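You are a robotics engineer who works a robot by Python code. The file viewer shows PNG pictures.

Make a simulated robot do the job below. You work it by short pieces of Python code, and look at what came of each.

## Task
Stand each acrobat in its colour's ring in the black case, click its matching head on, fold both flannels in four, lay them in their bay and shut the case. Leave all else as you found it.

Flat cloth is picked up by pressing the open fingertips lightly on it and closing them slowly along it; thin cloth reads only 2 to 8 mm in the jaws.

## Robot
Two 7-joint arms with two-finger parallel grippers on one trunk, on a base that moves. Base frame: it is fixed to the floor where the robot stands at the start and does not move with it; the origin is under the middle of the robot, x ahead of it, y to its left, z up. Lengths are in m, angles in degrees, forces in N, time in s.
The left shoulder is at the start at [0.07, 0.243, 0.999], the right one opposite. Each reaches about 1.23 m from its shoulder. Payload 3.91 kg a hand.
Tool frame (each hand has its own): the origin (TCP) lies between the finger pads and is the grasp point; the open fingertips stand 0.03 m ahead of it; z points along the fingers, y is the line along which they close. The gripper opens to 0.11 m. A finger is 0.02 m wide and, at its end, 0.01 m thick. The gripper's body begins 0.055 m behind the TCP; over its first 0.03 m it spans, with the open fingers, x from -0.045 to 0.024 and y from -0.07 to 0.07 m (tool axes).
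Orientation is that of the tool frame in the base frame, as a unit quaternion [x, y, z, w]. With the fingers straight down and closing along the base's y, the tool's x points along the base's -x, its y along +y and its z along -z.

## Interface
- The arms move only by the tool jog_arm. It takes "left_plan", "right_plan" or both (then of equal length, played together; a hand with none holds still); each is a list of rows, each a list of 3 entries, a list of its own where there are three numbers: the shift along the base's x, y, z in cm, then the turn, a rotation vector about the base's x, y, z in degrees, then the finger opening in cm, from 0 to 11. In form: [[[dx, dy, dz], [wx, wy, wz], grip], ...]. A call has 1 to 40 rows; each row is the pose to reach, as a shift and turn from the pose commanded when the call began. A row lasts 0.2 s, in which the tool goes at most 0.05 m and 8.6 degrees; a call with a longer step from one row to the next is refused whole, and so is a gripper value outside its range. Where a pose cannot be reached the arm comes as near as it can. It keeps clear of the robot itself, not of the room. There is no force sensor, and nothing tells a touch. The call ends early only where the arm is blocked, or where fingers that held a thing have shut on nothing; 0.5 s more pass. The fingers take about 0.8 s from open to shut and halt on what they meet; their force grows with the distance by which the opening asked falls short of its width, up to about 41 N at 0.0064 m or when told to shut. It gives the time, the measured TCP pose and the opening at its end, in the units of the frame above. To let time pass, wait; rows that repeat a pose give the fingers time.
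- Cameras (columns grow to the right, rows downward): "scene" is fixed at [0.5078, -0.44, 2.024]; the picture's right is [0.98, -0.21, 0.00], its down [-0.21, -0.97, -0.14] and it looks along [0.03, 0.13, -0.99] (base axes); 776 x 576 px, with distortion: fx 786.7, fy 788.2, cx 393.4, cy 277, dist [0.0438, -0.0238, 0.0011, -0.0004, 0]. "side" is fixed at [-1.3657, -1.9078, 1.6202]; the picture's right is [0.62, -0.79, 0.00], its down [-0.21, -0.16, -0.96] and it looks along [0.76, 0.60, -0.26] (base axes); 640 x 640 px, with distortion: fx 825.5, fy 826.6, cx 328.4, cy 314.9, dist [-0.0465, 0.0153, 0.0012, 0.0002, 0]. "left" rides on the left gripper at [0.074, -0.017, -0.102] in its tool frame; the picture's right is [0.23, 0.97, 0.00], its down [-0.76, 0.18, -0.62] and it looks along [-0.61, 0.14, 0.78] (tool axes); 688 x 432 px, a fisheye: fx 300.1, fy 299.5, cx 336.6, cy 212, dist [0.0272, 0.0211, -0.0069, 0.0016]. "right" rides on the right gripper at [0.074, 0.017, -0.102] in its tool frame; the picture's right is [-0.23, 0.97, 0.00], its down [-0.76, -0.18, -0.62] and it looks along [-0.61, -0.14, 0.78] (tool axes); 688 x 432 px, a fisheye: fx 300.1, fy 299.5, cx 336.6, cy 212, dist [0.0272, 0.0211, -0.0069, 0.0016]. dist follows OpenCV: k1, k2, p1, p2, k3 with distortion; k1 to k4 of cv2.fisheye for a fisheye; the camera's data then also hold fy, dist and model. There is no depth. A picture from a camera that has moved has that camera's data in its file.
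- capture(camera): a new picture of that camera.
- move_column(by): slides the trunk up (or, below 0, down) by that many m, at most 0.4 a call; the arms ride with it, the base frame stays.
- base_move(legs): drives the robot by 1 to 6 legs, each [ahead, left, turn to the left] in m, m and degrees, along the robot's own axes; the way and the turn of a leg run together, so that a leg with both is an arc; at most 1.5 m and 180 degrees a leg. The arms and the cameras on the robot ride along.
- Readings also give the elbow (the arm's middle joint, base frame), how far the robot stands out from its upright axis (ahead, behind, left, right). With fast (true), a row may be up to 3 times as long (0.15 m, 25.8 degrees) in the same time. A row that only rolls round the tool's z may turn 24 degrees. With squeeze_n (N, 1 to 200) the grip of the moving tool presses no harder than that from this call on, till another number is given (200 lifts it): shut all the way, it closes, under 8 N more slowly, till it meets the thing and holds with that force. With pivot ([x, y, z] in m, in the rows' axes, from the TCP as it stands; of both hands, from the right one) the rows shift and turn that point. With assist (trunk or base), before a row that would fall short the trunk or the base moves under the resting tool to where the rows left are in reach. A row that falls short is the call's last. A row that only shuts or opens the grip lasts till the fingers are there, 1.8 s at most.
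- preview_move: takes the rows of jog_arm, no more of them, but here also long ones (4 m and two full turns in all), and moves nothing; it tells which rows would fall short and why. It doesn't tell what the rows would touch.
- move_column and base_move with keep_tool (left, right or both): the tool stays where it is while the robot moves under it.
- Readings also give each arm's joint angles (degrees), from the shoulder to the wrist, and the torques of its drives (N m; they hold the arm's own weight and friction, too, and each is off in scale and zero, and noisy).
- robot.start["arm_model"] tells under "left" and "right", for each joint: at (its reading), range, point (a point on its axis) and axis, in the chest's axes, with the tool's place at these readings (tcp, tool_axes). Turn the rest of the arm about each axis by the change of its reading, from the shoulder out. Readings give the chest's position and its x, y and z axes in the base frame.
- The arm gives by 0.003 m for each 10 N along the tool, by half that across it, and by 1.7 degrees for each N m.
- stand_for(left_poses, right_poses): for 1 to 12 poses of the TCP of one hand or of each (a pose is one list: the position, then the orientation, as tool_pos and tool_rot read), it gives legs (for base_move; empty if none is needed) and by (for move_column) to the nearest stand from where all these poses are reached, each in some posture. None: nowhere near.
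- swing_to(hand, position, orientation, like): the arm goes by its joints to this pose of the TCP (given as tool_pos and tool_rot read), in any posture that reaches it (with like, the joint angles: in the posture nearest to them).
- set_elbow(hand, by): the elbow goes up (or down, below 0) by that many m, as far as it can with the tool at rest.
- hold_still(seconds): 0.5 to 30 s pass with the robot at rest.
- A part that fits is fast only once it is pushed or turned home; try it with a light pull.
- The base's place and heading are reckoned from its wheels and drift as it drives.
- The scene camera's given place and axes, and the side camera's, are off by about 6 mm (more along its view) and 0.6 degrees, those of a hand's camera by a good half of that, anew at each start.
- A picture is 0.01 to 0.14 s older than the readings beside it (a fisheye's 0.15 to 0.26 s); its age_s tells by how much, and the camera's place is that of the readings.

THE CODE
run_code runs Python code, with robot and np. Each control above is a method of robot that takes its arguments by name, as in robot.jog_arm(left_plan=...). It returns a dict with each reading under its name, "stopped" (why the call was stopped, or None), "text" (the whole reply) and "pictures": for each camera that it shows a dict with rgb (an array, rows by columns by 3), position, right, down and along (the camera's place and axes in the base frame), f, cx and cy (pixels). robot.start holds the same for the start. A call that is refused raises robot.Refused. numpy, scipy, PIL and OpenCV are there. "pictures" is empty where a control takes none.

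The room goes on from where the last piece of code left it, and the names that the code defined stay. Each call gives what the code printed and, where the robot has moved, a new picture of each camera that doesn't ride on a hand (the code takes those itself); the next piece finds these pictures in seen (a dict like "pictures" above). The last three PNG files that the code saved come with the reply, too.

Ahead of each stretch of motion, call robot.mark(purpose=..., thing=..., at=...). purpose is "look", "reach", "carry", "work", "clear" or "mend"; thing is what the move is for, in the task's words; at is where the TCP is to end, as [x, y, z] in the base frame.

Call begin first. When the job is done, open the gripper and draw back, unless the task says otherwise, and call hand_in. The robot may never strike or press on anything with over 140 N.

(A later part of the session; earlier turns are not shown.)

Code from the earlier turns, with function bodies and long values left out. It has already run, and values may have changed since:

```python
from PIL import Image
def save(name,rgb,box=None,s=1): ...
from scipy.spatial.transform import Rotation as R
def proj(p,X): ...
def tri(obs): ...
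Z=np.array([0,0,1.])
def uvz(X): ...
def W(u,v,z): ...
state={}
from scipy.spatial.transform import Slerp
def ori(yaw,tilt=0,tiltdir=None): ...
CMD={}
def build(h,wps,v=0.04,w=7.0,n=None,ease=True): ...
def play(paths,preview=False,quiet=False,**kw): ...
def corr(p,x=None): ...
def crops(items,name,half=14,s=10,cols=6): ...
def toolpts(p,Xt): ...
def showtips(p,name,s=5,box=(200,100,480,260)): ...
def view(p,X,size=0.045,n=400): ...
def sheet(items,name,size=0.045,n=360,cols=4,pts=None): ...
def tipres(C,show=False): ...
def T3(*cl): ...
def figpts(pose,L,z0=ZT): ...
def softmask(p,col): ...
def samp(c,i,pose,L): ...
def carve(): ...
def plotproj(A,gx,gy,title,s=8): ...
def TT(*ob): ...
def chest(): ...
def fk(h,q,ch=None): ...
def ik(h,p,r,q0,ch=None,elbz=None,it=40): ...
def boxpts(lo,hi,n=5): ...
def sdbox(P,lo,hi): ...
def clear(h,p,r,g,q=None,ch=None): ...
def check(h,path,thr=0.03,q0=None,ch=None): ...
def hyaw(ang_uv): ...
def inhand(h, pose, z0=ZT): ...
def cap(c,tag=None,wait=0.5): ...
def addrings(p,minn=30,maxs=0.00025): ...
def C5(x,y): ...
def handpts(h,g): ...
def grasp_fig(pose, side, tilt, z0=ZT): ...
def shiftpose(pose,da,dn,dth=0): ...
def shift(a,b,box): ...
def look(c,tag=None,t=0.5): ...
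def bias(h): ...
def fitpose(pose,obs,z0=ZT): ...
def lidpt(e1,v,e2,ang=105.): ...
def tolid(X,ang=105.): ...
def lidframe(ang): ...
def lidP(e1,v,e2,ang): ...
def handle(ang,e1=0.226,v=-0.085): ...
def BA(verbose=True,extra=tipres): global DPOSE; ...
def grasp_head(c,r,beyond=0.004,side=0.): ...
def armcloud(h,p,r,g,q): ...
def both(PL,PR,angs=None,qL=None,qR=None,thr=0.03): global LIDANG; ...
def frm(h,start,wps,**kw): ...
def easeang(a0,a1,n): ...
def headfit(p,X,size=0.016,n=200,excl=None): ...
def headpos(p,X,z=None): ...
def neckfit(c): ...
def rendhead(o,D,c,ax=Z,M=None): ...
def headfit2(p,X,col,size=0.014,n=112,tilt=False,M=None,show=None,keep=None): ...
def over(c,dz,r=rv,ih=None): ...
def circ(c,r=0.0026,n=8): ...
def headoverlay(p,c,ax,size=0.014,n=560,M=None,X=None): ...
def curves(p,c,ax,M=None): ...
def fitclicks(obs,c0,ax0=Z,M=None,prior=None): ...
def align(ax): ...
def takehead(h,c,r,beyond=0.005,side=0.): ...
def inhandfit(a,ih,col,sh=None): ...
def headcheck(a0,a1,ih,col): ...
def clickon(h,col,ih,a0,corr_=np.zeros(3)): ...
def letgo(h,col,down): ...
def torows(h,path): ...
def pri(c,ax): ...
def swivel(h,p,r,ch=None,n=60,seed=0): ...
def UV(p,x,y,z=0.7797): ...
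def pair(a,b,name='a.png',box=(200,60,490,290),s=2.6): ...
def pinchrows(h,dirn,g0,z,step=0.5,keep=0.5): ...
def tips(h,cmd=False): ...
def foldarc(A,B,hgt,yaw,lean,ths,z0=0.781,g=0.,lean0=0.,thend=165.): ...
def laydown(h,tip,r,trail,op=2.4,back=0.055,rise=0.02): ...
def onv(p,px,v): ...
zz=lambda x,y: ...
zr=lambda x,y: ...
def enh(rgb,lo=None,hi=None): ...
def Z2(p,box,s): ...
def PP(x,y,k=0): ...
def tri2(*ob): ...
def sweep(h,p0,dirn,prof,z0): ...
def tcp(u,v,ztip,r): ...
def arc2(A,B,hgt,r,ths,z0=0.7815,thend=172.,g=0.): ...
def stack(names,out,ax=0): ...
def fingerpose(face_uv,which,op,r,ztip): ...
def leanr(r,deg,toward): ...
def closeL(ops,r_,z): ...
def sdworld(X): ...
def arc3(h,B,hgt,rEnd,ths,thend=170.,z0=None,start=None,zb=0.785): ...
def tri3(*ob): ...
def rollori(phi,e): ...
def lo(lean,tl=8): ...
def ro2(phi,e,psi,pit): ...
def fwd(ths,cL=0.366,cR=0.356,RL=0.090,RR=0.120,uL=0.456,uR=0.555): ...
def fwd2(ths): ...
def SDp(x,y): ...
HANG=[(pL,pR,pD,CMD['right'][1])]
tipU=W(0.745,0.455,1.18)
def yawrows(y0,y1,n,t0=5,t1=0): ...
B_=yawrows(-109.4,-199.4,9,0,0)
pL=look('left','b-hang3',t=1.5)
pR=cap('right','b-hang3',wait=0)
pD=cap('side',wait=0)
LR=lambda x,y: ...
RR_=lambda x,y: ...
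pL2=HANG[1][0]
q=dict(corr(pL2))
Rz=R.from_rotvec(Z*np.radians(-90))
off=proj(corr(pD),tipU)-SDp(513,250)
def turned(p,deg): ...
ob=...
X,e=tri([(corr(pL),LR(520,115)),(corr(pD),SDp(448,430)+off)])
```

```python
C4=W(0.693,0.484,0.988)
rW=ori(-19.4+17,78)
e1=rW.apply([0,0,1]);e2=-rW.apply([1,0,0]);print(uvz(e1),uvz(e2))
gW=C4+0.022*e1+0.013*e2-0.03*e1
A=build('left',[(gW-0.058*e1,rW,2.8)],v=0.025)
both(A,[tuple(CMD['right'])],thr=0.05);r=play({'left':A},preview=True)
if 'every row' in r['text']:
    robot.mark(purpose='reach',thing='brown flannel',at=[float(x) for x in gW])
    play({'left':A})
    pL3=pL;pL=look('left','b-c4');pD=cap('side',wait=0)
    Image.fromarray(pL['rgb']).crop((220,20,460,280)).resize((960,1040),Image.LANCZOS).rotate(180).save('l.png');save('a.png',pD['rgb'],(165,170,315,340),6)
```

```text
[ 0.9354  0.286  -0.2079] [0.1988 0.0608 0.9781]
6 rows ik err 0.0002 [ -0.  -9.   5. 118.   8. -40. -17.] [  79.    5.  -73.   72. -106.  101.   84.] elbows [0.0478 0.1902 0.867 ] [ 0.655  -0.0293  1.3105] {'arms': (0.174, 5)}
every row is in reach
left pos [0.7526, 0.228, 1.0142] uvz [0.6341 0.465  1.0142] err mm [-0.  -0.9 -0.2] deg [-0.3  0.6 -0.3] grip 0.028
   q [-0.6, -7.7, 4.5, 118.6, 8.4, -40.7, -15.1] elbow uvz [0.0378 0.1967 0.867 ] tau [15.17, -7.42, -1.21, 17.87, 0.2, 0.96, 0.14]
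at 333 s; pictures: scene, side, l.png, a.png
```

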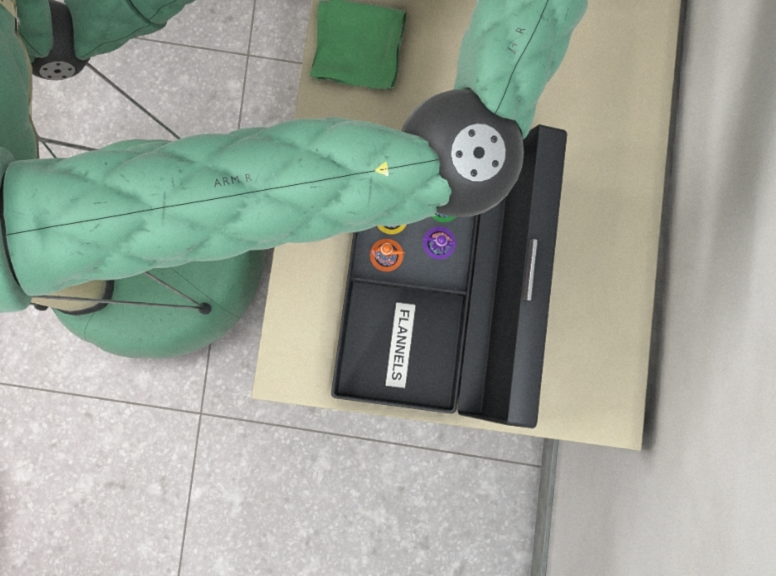

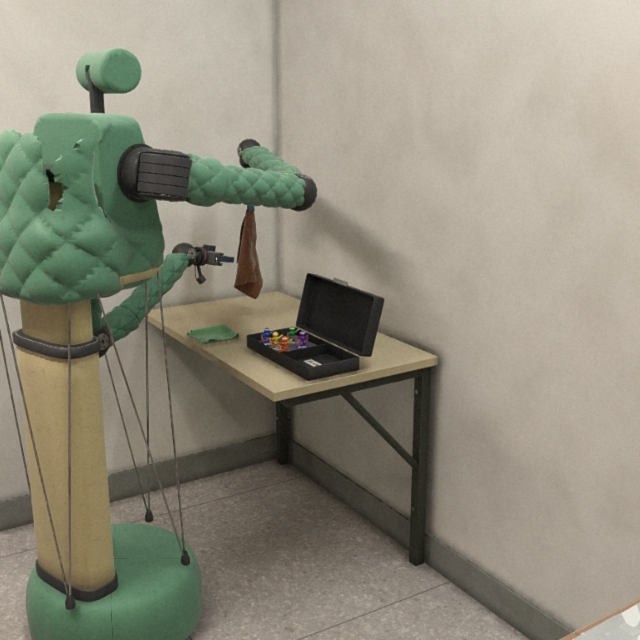

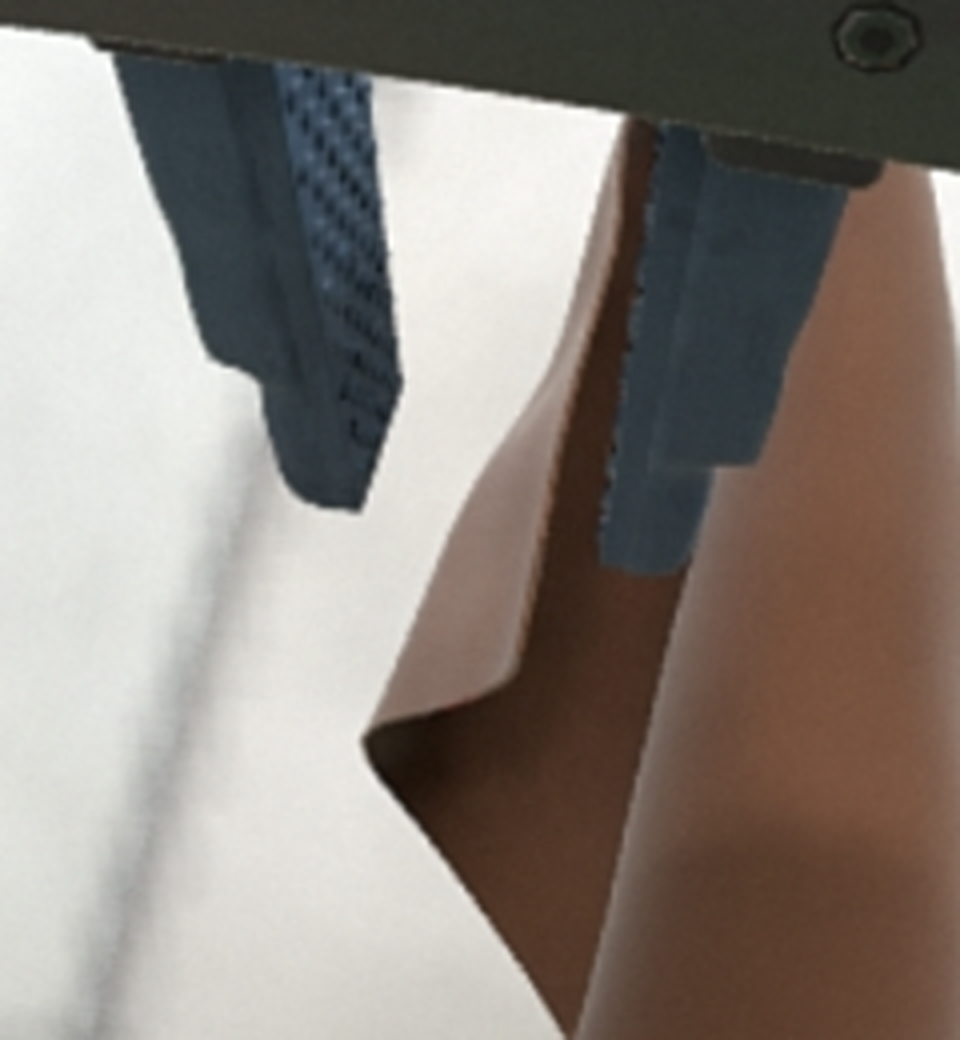

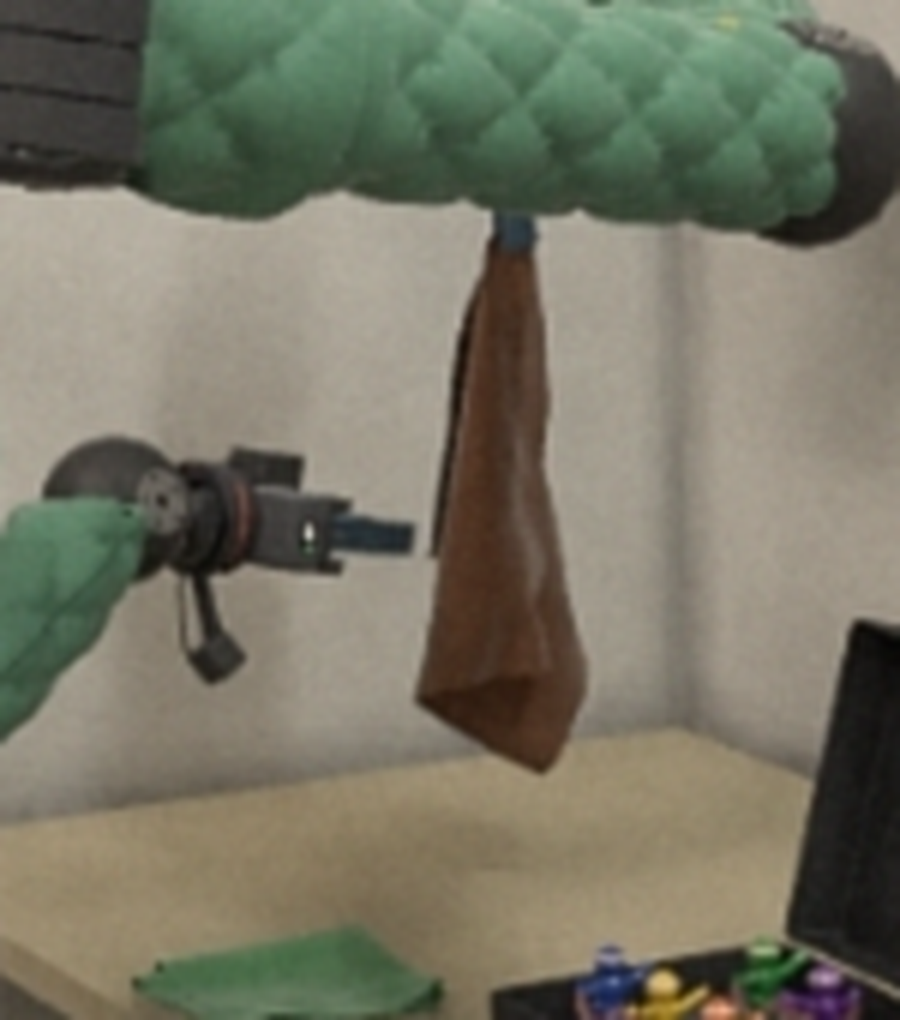

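```python
LR2=lambda x,y:np.array([220+(960-x)/4-0.5,20+(1040-y)/4-0.5])
for a_,b_ in [((484,322),(521,662)),((480,335),(514,680))]:
    X,e=tri([(corr(pL3),LR(*a_)),(corr(pL),LR2(*b_))]);X2,e2_=tri([(corr(pL3),LR(*a_)),(corr(pL),LR2(*b_)),(corr(pD),SDp(430,555)+off)])
    T=lambda X:np.round(R.from_quat(pL['tq']).inv().apply(X-pL['tp']),4)
    print(np.round(uvz(X),4),np.round(np.abs(e).max(),1),T(X),np.round(uvz(X2),4),T(X2))
X,e=tri([(corr(pL3),LR(356,430)),(corr(pL),LR2(363,742))]);print(np.round(uvz(X),4),T(X))
```

```text
[0.7161 0.4857 0.9931] 2.2 [ 0.0018 -0.0038  0.0879] [0.6972 0.482  0.9893] [ 0.0097 -0.0019  0.0701]
[0.716  0.4861 0.9897] 1.9 [ 0.0051 -0.0034  0.0887] [0.6984 0.4829 0.9873] [ 0.0113 -0.0014  0.0718]
[0.7358 0.5169 0.9692] [0.019  0.0205 0.1203]
at 333 s; pictures: none, as the robot has not moved
```

```python
p0=CMD['left'][0];gW=p0+0.063*e1+0.003*e2
A=[(p0+(gW-p0)*s,rW,2.6) for s in(0.15,0.4,0.65,0.87,1.0)]
play({'left':A},quiet=True)
pL0=cap('left','b-c4in',wait=0.3)
play({'left':[(gW,rW,g) for g in(1.8,1.0,0.4,0,0)]})
pL=look('left','b-c4g');pD=cap('side',wait=0)
Image.fromarray(np.hstack([np.array(Image.fromarray(p['rgb']).crop((250,60,430,280)).resize((720,880),Image.LANCZOS).rotate(180)) for p in(pL0,pL)])).save('l.png');save('a.png',pD['rgb'],(165,170,315,340),6)
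```

```text
left pos [0.8145, 0.2254, 1.0037] uvz [0.6934 0.4831 1.0037] err mm [-0.3 -0.9 -0.6] deg [-0.4  0.5 -0.2] grip 0.0019
   q [5.2, -7.3, 4.6, 110.8, 7.8, -38.5, -14.7] elbow uvz [0.0884 0.2188 0.872 ] tau [20.23, -7.0, -0.83, 17.22, 0.22, 0.93, 0.14]
at 337 s; pictures: scene, side, l.png, a.png
```

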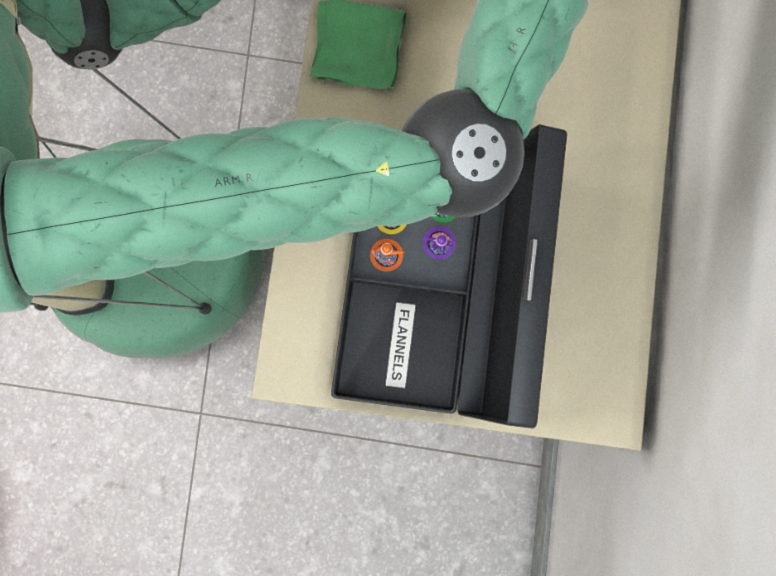

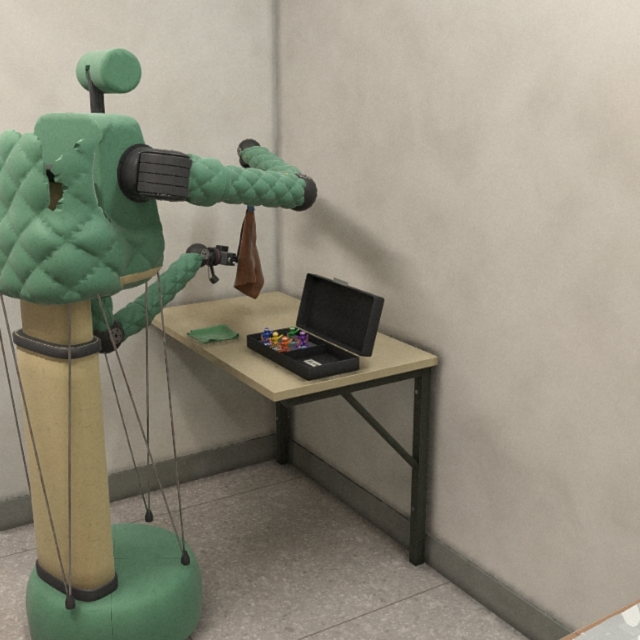

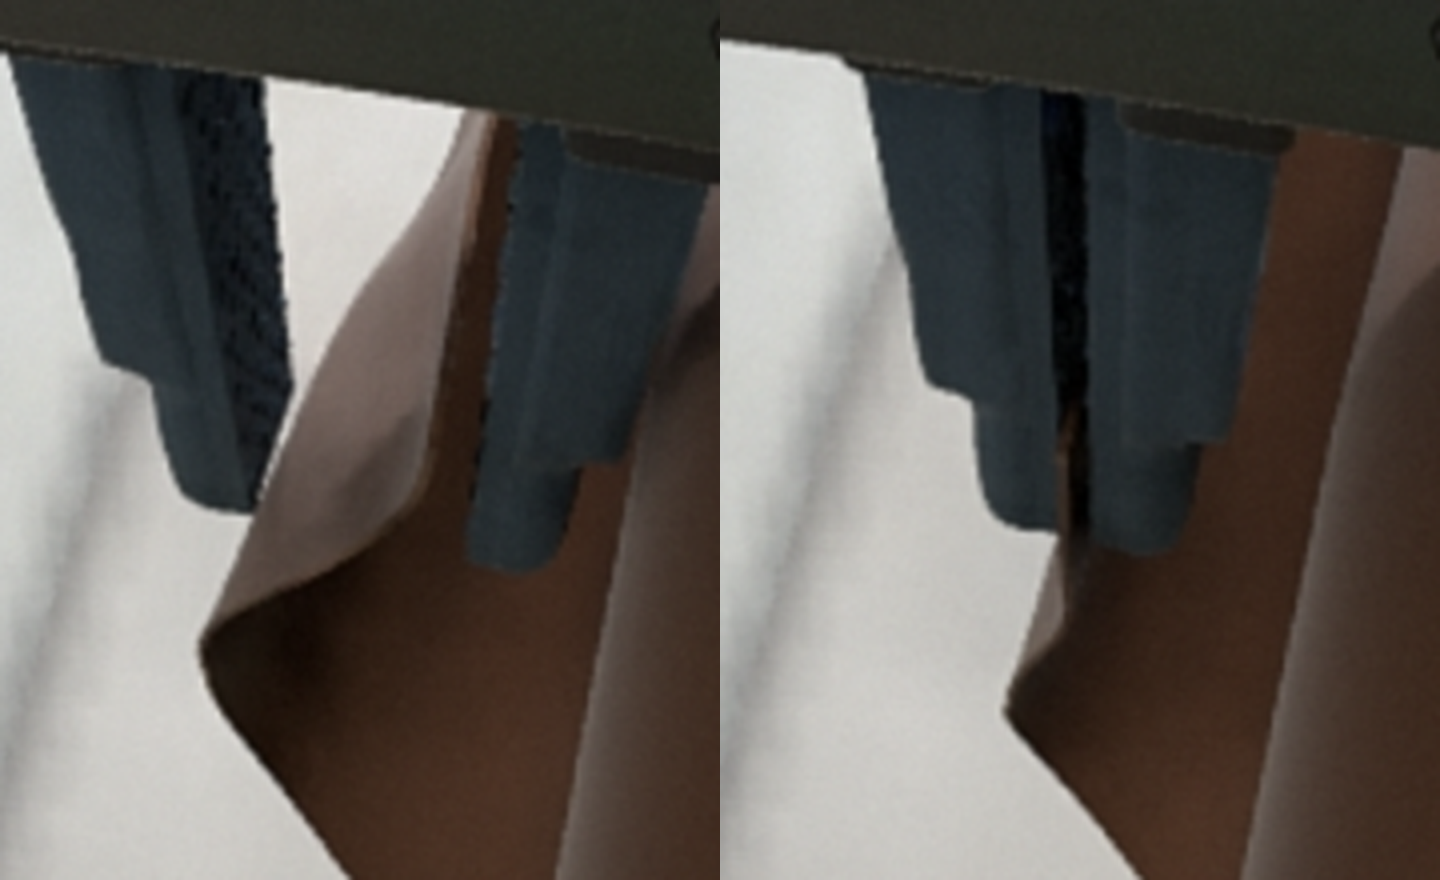

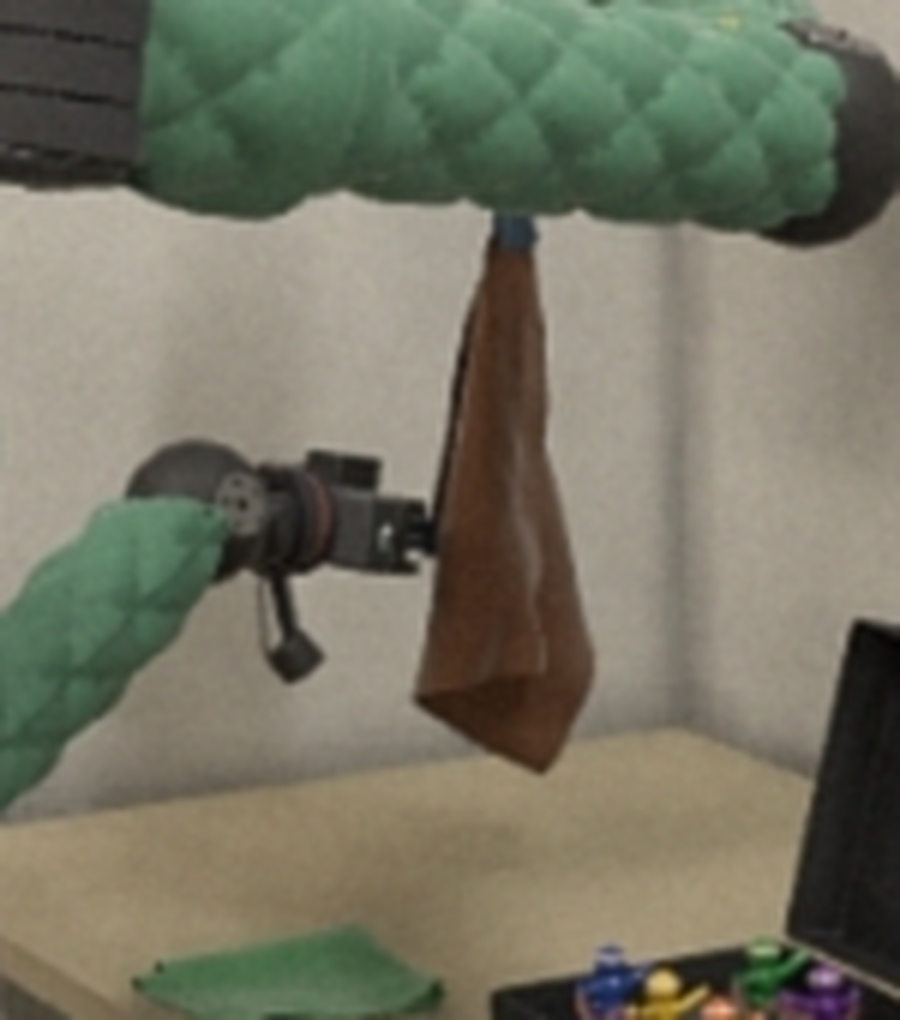

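```python
rLh=ori(-19.4,42);rRh=ori(160.6,0)
tL0=uvz(tips('left',True));tR0=uvz(tips('right',True));print(tL0,tR0)
N=16;A=[];B=[]
slL=Slerp([0,1],R.concatenate([CMD['left'][1],rLh]))
d0=tL0-tR0;L0=np.linalg.norm(d0);d1=np.array([-1.,0,0])
for s in easeang(0,1,N):
    tr=tR0+(np.array([0.665,0.555,1.085])-tR0)*s
    om=np.arccos(d0@d1/L0);d=(np.sin((1-s)*om)*d0/L0+np.sin(s*om)*d1)/np.sin(om)
    tl=tr+d*(L0+(0.185-L0)*s-0.012*np.sin(np.pi*s));r=slL(s)
    A.append((tcp(*tl,r),r,0.));B.append((tcp(*tr,rRh),rRh,0.))
qL,qR=both(A,B,thr=0.06);r=play({'left':A,'right':B},preview=True)
```

```text
[0.7214 0.4927 0.998 ] [0.745 0.455 1.18 ]
16 rows ik err 0.0001 [  4.  17.  14. 134.  35. -98. -11.] [  74.   -6.  -77.   65. -110.   96.   87.] elbows [0.0007 0.4408 0.8916] [0.6071 0.0592 1.268 ] {'arms': (0.141, 0)}
every row is in reach
at 337 s; pictures: scene, side
```

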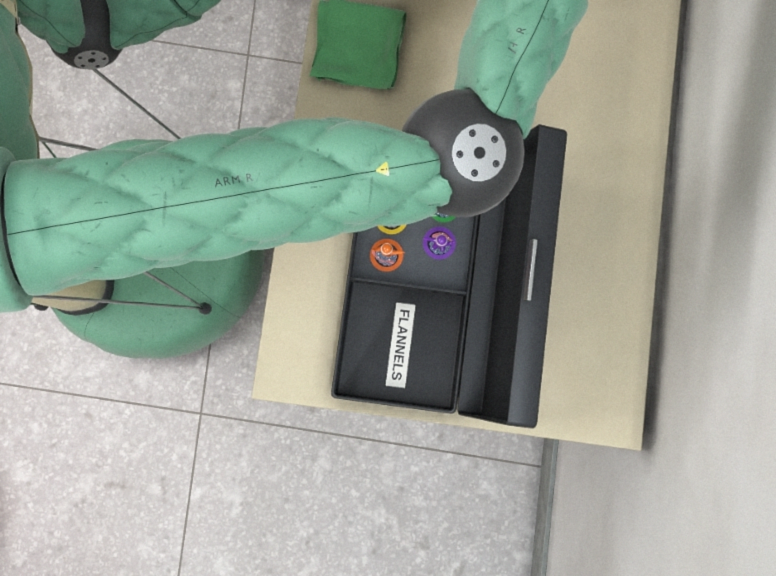

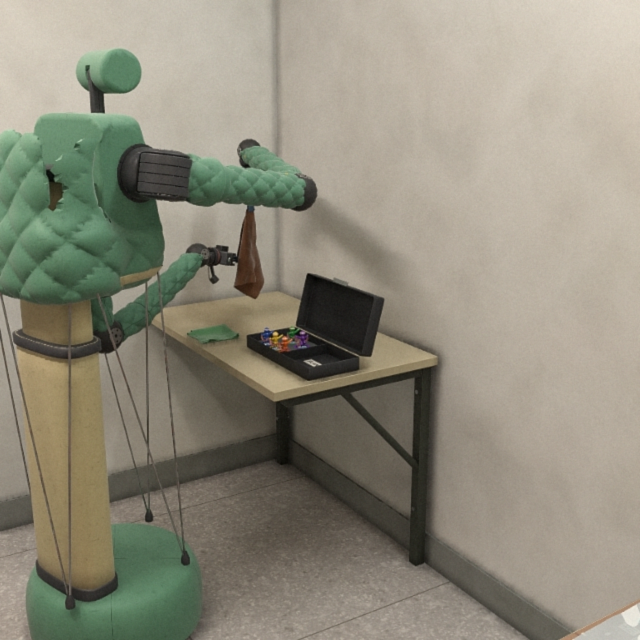

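```python
robot.mark(purpose='work',thing='brown flannel',at=[float(x) for x in B[-1][0]])
play({'left':A,'right':B})
pL=look('left','b-open',t=1.0);pR=cap('right','b-open',wait=0);pD=cap('side',wait=0)
save('l.png',pL['rgb'],None,2);save('r.png',pR['rgb'],None,2);save('a.png',pD['rgb'],(140,190,290,340),7)
```

```text
left pos [0.6179, 0.3702, 1.107] uvz [0.4599 0.5544 1.107 ] err mm [-0.3 -0.5 -0.3] deg [-0.1  0.3 -0. ] grip 0.0019
   q [4.0, 17.3, 14.6, 134.3, 35.7, -98.9, -10.6] elbow uvz [-0.0029  0.4358  0.894 ] tau [14.92, 11.96, 6.07, 12.26, 0.15, 0.8, 0.1]
right pos [0.8112, 0.3024, 1.1155] uvz [0.6647 0.5547 1.1155] err mm [-0.4 -0.2  0.5] deg [ 0.   0.2 -0.2] grip 0.0019
   q [74.9, -5.6, -77.4, 66.0, -109.7, 95.9, 88.4] elbow uvz [0.6058 0.0501 1.272 ] tau [37.42, -8.63, 13.79, 5.34, -0.24, -0.13, 0.18]
at 342 s; pictures: scene, side, l.png, r.png, a.png
```

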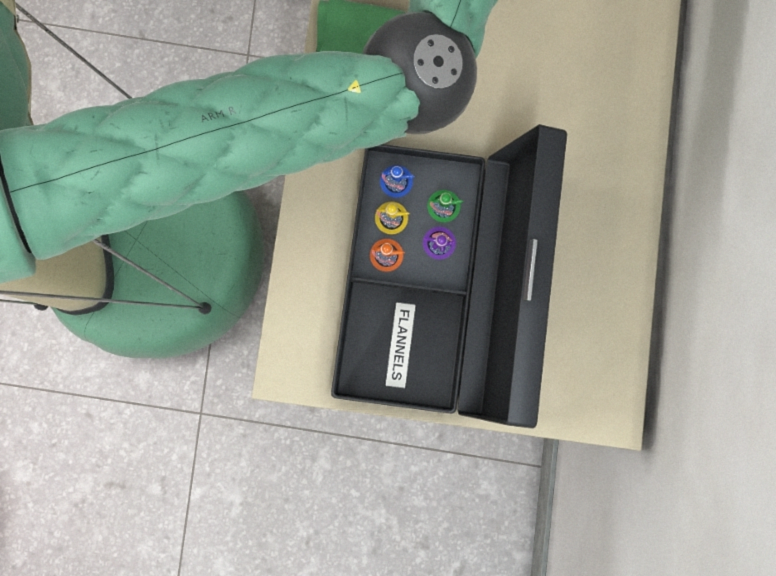

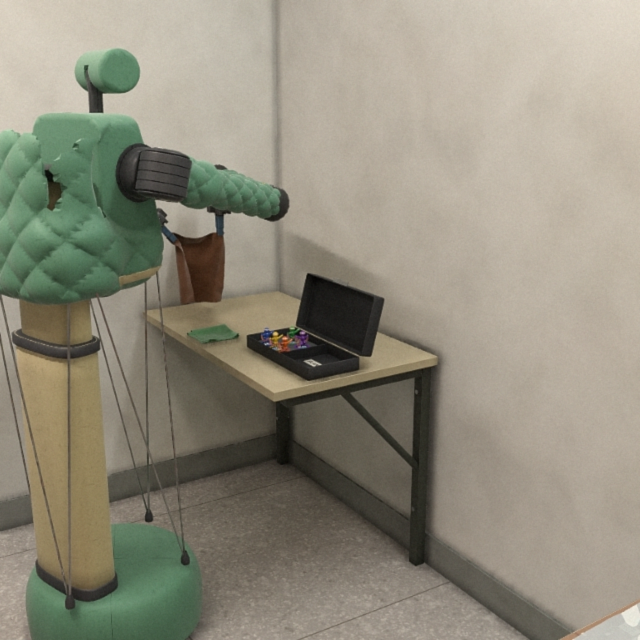

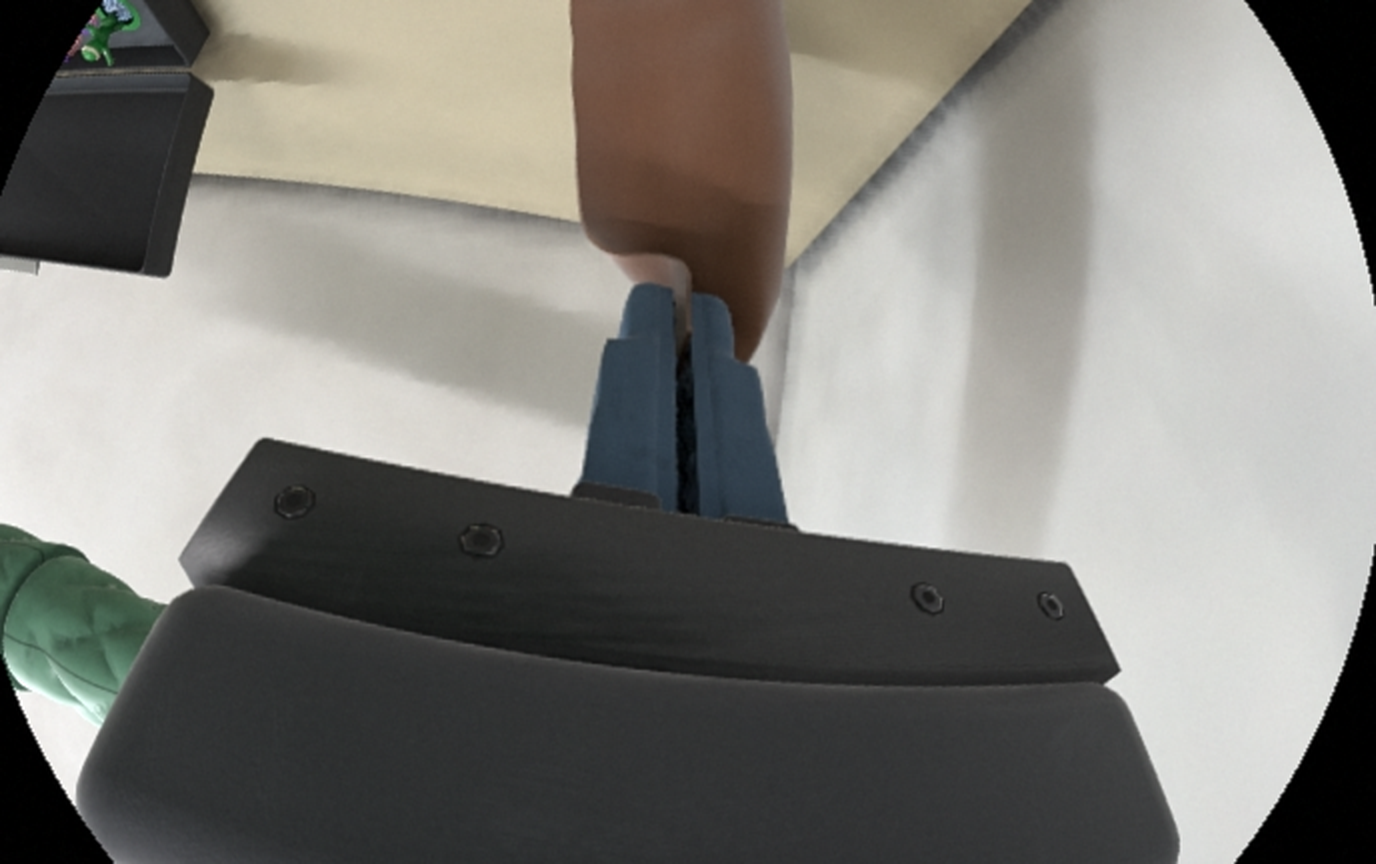

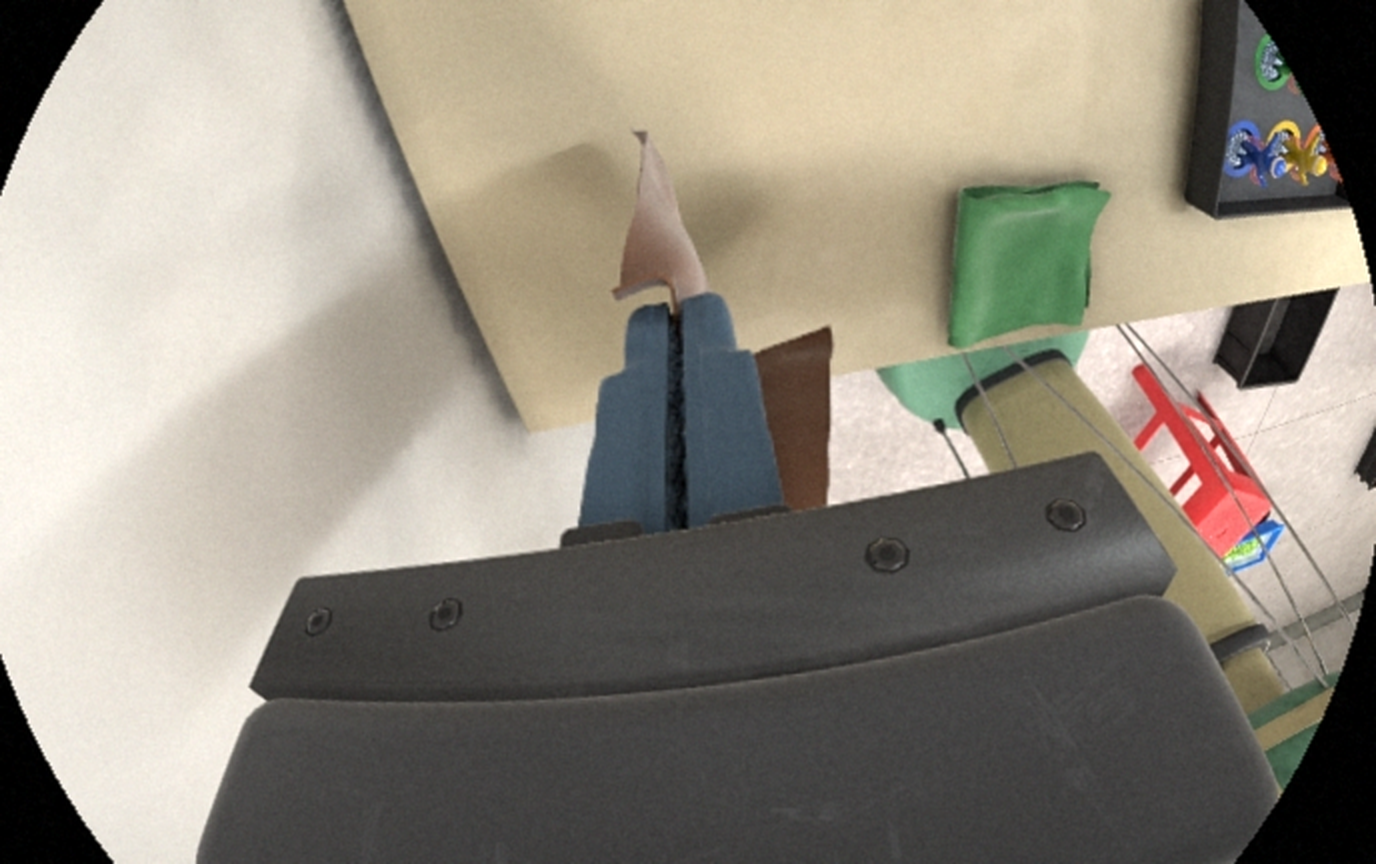

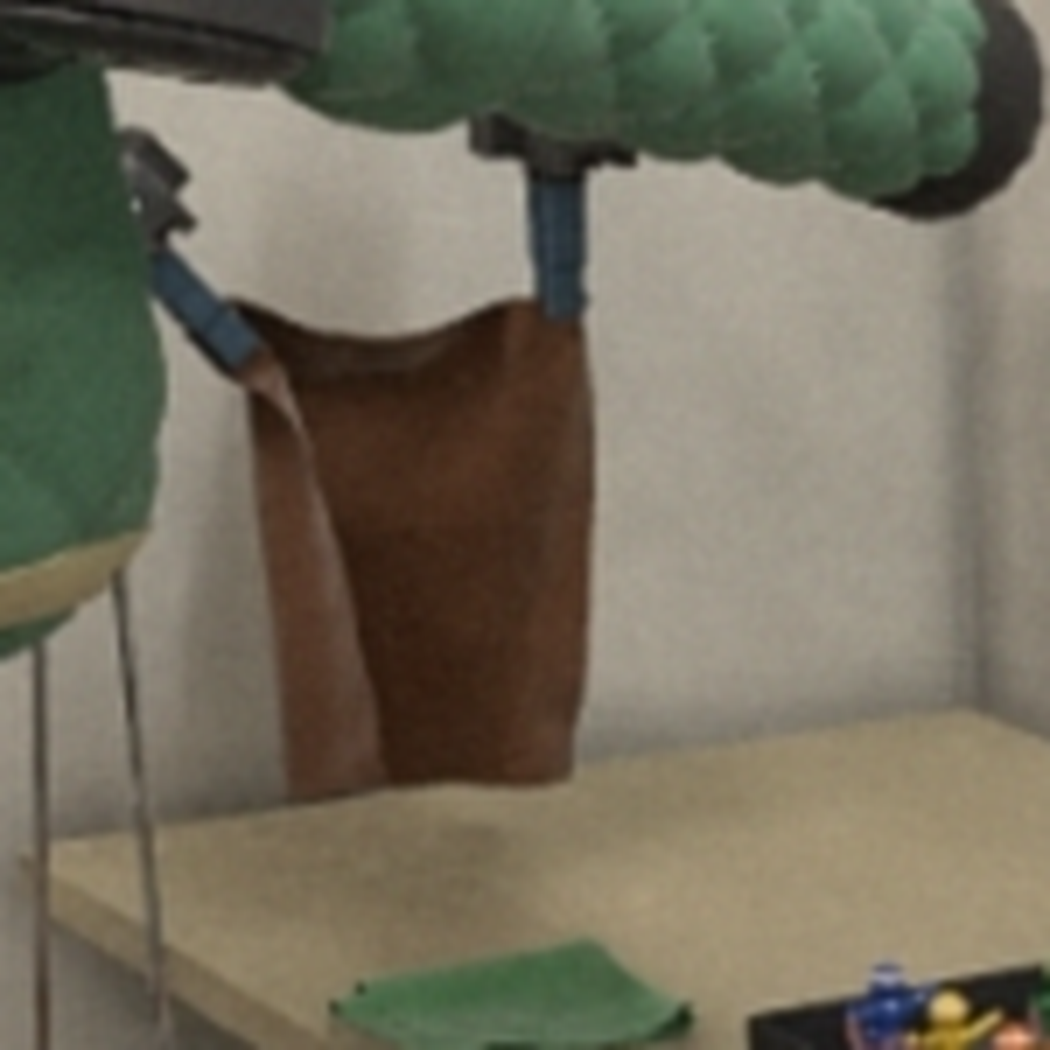

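```python
ps=cap('scene');pd=cap('side');pl=cap('left');pr=cap('right')
from PIL import Image
Image.fromarray(ps['rgb']).save('a.png')
save('b.png',pd['rgb'],(120,170,320,370),4)
Image.fromarray(np.vstack([pl['rgb'],pr['rgb']])).save('c.png')
```

```text
at 343 s; pictures: a.png, b.png, c.png
```

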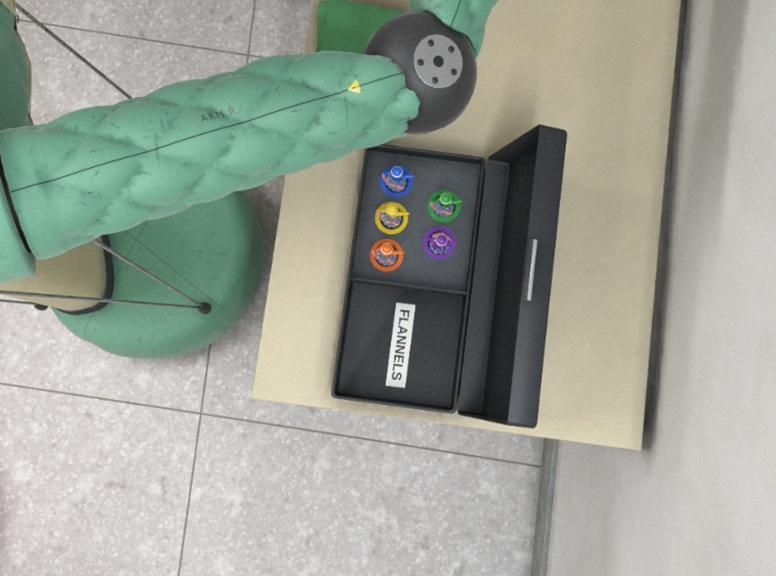

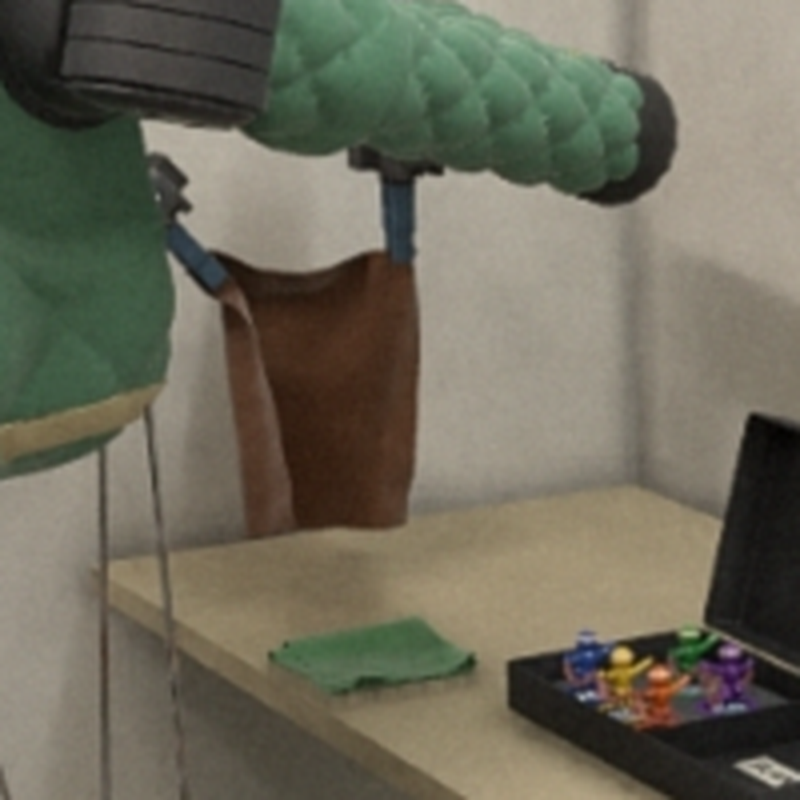

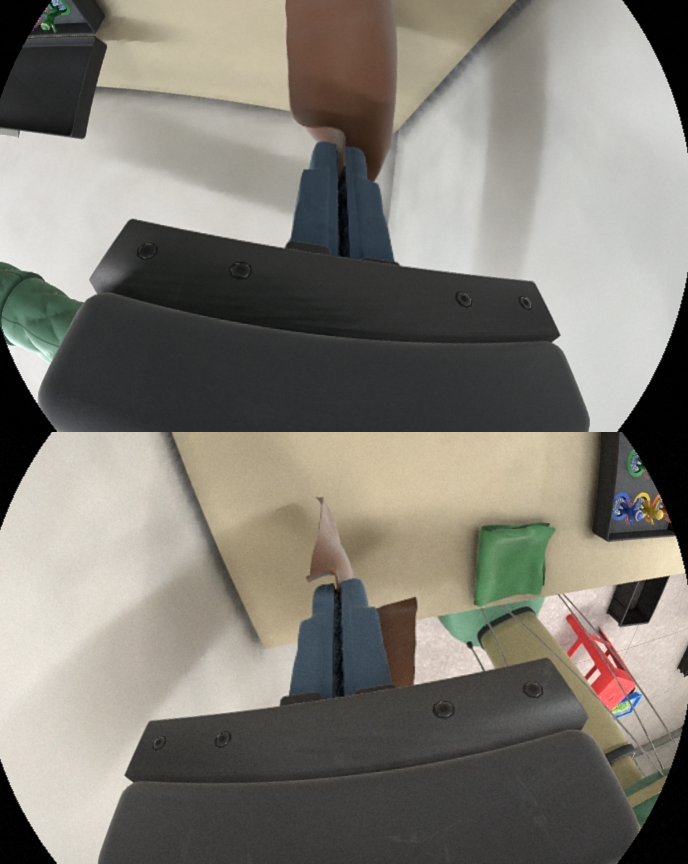

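```python
qL=np.array(state['left_joint angles'])
for (u,v,z) in [(0.47,0.555,1.075),(0.47,0.555,1.05),(0.47,0.5,1.0),(0.47,0.42,0.93),(0.47,0.47,0.88),(0.47,0.53,0.785)]:
    row=[]
    for tl in (42,30,20,10,0):
        r=ori(-19.4,tl);q=qL.copy()
        p0,r0,_=CMD['left'];p=tcp(u,v,z,r);sl=Slerp([0,1],R.concatenate([r0,r]))
        for s in np.linspace(0.2,1,5): q,e=ik('left',p0+(p-p0)*s,sl(s),q)
        row.append((tl,int(q[5]),round(e,3),tuple(np.round(uvz(fk('left',q)[2][3]),2))))
    print((u,v,z));[print('    ',x) for x in row]
```

```text
(0.47, 0.555, 1.075)
     (42, -97, np.float64(0.0), (np.float64(-0.01), np.float64(0.44), np.float64(0.89)))
     (30, -110, np.float64(0.0), (np.float64(0.02), np.float64(0.48), np.float64(0.91)))
     (20, -115, np.float64(0.0), (np.float64(0.02), np.float64(0.56), np.float64(0.95)))
     (10, -115, np.float64(0.0), (np.float64(0.02), np.float64(0.65), np.float64(1.03)))
     (0, -115, np.float64(0.0), (np.float64(0.04), np.float64(0.71), np.float64(1.1)))
(0.47, 0.555, 1.05)
     (42, -94, np.float64(0.0), (np.float64(-0.03), np.float64(0.42), np.float64(0.88)))
     (30, -107, np.float64(0.0), (np.float64(0.0), np.float64(0.47), np.float64(0.9)))
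     (20, -115, np.float64(0.0), (np.float64(0.02), np.float64(0.52), np.float64(0.93)))
     (10, -115, np.float64(0.0), (np.float64(0.01), np.float64(0.63), np.float64(1.0)))
     (0, -115, np.float64(0.0), (np.float64(0.03), np.float64(0.69), np.float64(1.08)))
(0.47, 0.5, 1.0)
     (42, -88, np.float64(0.0), (np.float64(-0.06), np.float64(0.37), np.float64(0.87)))
     (30, -102, np.float64(0.0), (np.float64(-0.03), np.float64(0.42), np.float64(0.88)))
     (20, -112, np.float64(0.0), (np.float64(0.01), np.float64(0.45), np.float64(0.89)))
     (10, -115, np.float64(0.0), (np.float64(0.01), np.float64(0.57), np.float64(0.95)))
     (0, -115, np.float64(0.0), (np.float64(0.03), np.float64(0.65), np.float64(1.03)))
(0.47, 0.42, 0.93)
     (42, -79, np.float64(0.0), (np.float64(-0.11), np.float64(0.3), np.float64(0.87)))
     (30, -94, np.float64(0.0), (np.float64(-0.07), np.float64(0.35), np.float64(0.87)))
     (20, -105, np.float64(0.0), (np.float64(-0.03), np.float64(0.38), np.float64(0.87)))
     (10, -115, np.float64(0.001), (np.float64(0.0), np.float64(0.43), np.float64(0.89)))
     (0, -115, np.float64(0.0), (np.float64(0.03), np.float64(0.58), np.float64(0.96)))
(0.47, 0.47, 0.88)
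     (42, -74, np.float64(0.0), (np.float64(-0.12), np.float64(0.31), np.float64(0.87)))
     (30, -88, np.float64(0.0), (np.float64(-0.08), np.float64(0.35), np.float64(0.87)))
     (20, -99, np.float64(0.0), (np.float64(-0.05), np.float64(0.39), np.float64(0.88)))
     (10, -109, np.float64(0.0), (np.float64(-0.02), np.float64(0.42), np.float64(0.88)))
     (0, -115, np.float64(0.002), (np.float64(0.01), np.float64(0.5), np.float64(0.92)))
(0.47, 0.53, 0.785)
     (42, -64, np.float64(0.0), (np.float64(-0.12), np.float64(0.32), np.float64(0.87)))
     (30, -77, np.float64(0.0), (np.float64(-0.1), np.float64(0.35), np.float64(0.87)))
     (20, -88, np.float64(0.0), (np.float64(-0.07), np.float64(0.39), np.float64(0.88)))
     (10, -98, np.float64(0.0), (np.float64(-0.04), np.float64(0.42), np.float64(0.88)))
     (0, -107, np.float64(0.0), (np.float64(-0.01), np.float64(0.44), np.float64(0.89)))
at 343 s; pictures: none, as the robot has not moved
```

```python
rL=ori(-19.4,22);rR=ori(160.6,0)
L=[(tcp(0.463,0.555,1.075,rL),rL,0.)];Rr=[(tcp(0.678,0.555,1.075,rR),rR,0.)]
PL=build('left',L,0.02,4.0);PR=build('right',Rr,0.02,4.0,n=len(PL))
both(PL,PR)
r=play({'left':PL,'right':PR},preview=True)
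```

```text
6 rows ik err 0.0002 [  10.   27.    5.  130.   38. -115.    0.] [  74.   -6.  -78.   63. -110.   95.   86.] elbows [0.0189 0.5335 0.9334] [0.6059 0.0604 1.2683] {'arms': (0.156, 0)}
every row is in reach
at 343 s; pictures: scene, side
```

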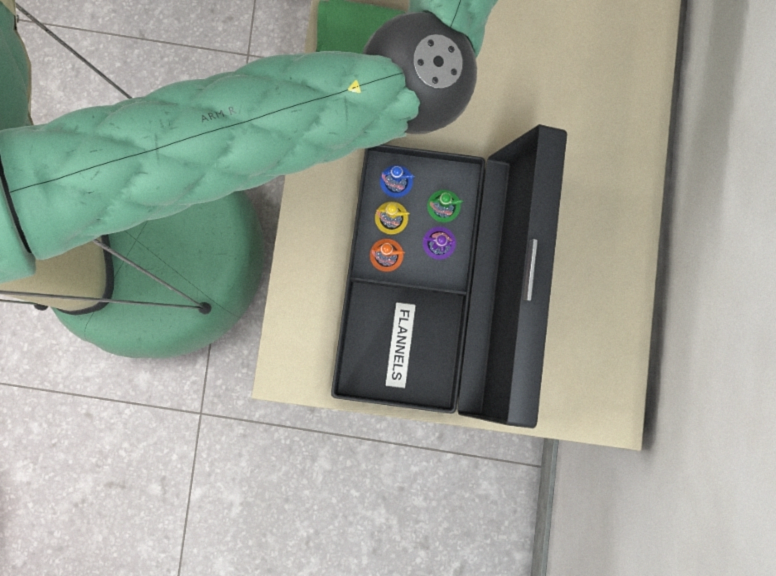

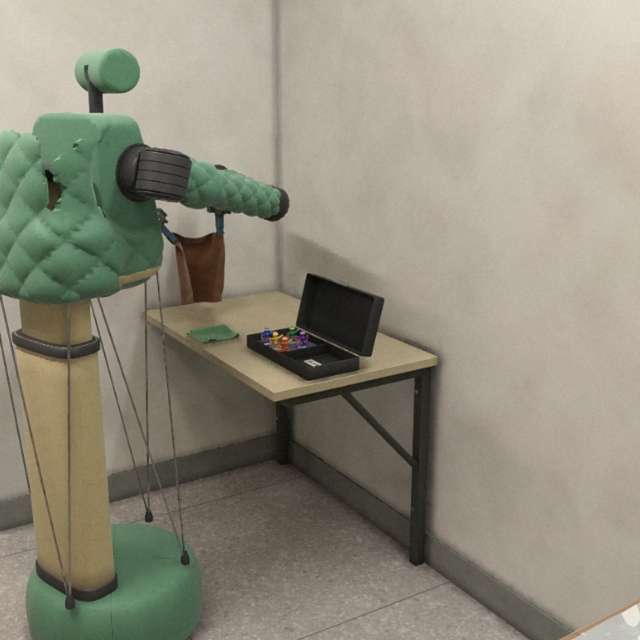

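```python
robot.mark(purpose='work',thing='brown flannel',at=[float(x) for x in PL[-1][0]])
r=play({'left':PL,'right':PR})
pd=cap('side',wait=0.8);pl=cap('left',wait=0);pr=cap('right',wait=0)
save('b.png',pd['rgb'],(120,170,320,370),4)
Image.fromarray(np.vstack([pl['rgb'],pr['rgb']])).save('c.png')
```

```text
left pos [0.6108, 0.3732, 1.1024] uvz [0.4522 0.5549 1.1024] err mm [ 0.3 -0.2 -0.4] deg [ 0.1  0.2 -0.1] grip 0.0019
   q [9.5, 30.5, 4.0, 131.0, 41.4, -113.1, 3.2] elbow uvz [0.0002 0.5503 0.951 ] tau [19.05, 17.21, 9.16, 11.57, -0.16, 0.13, 0.14]
right pos [0.824, 0.2989, 1.1045] uvz [0.6779 0.5556 1.1045] err mm [ 0.1  0.6 -0.5] deg [ 0.1  0.3 -0.2] grip 0.0019
   q [74.7, -5.7, -77.7, 64.0, -110.0, 94.9, 86.7] elbow uvz [0.6051 0.0519 1.27  ] tau [38.53, -9.21, 13.66, 5.15, -0.26, 0.05, 0.18]
at 346 s; pictures: scene, side, b.png, c.png
```

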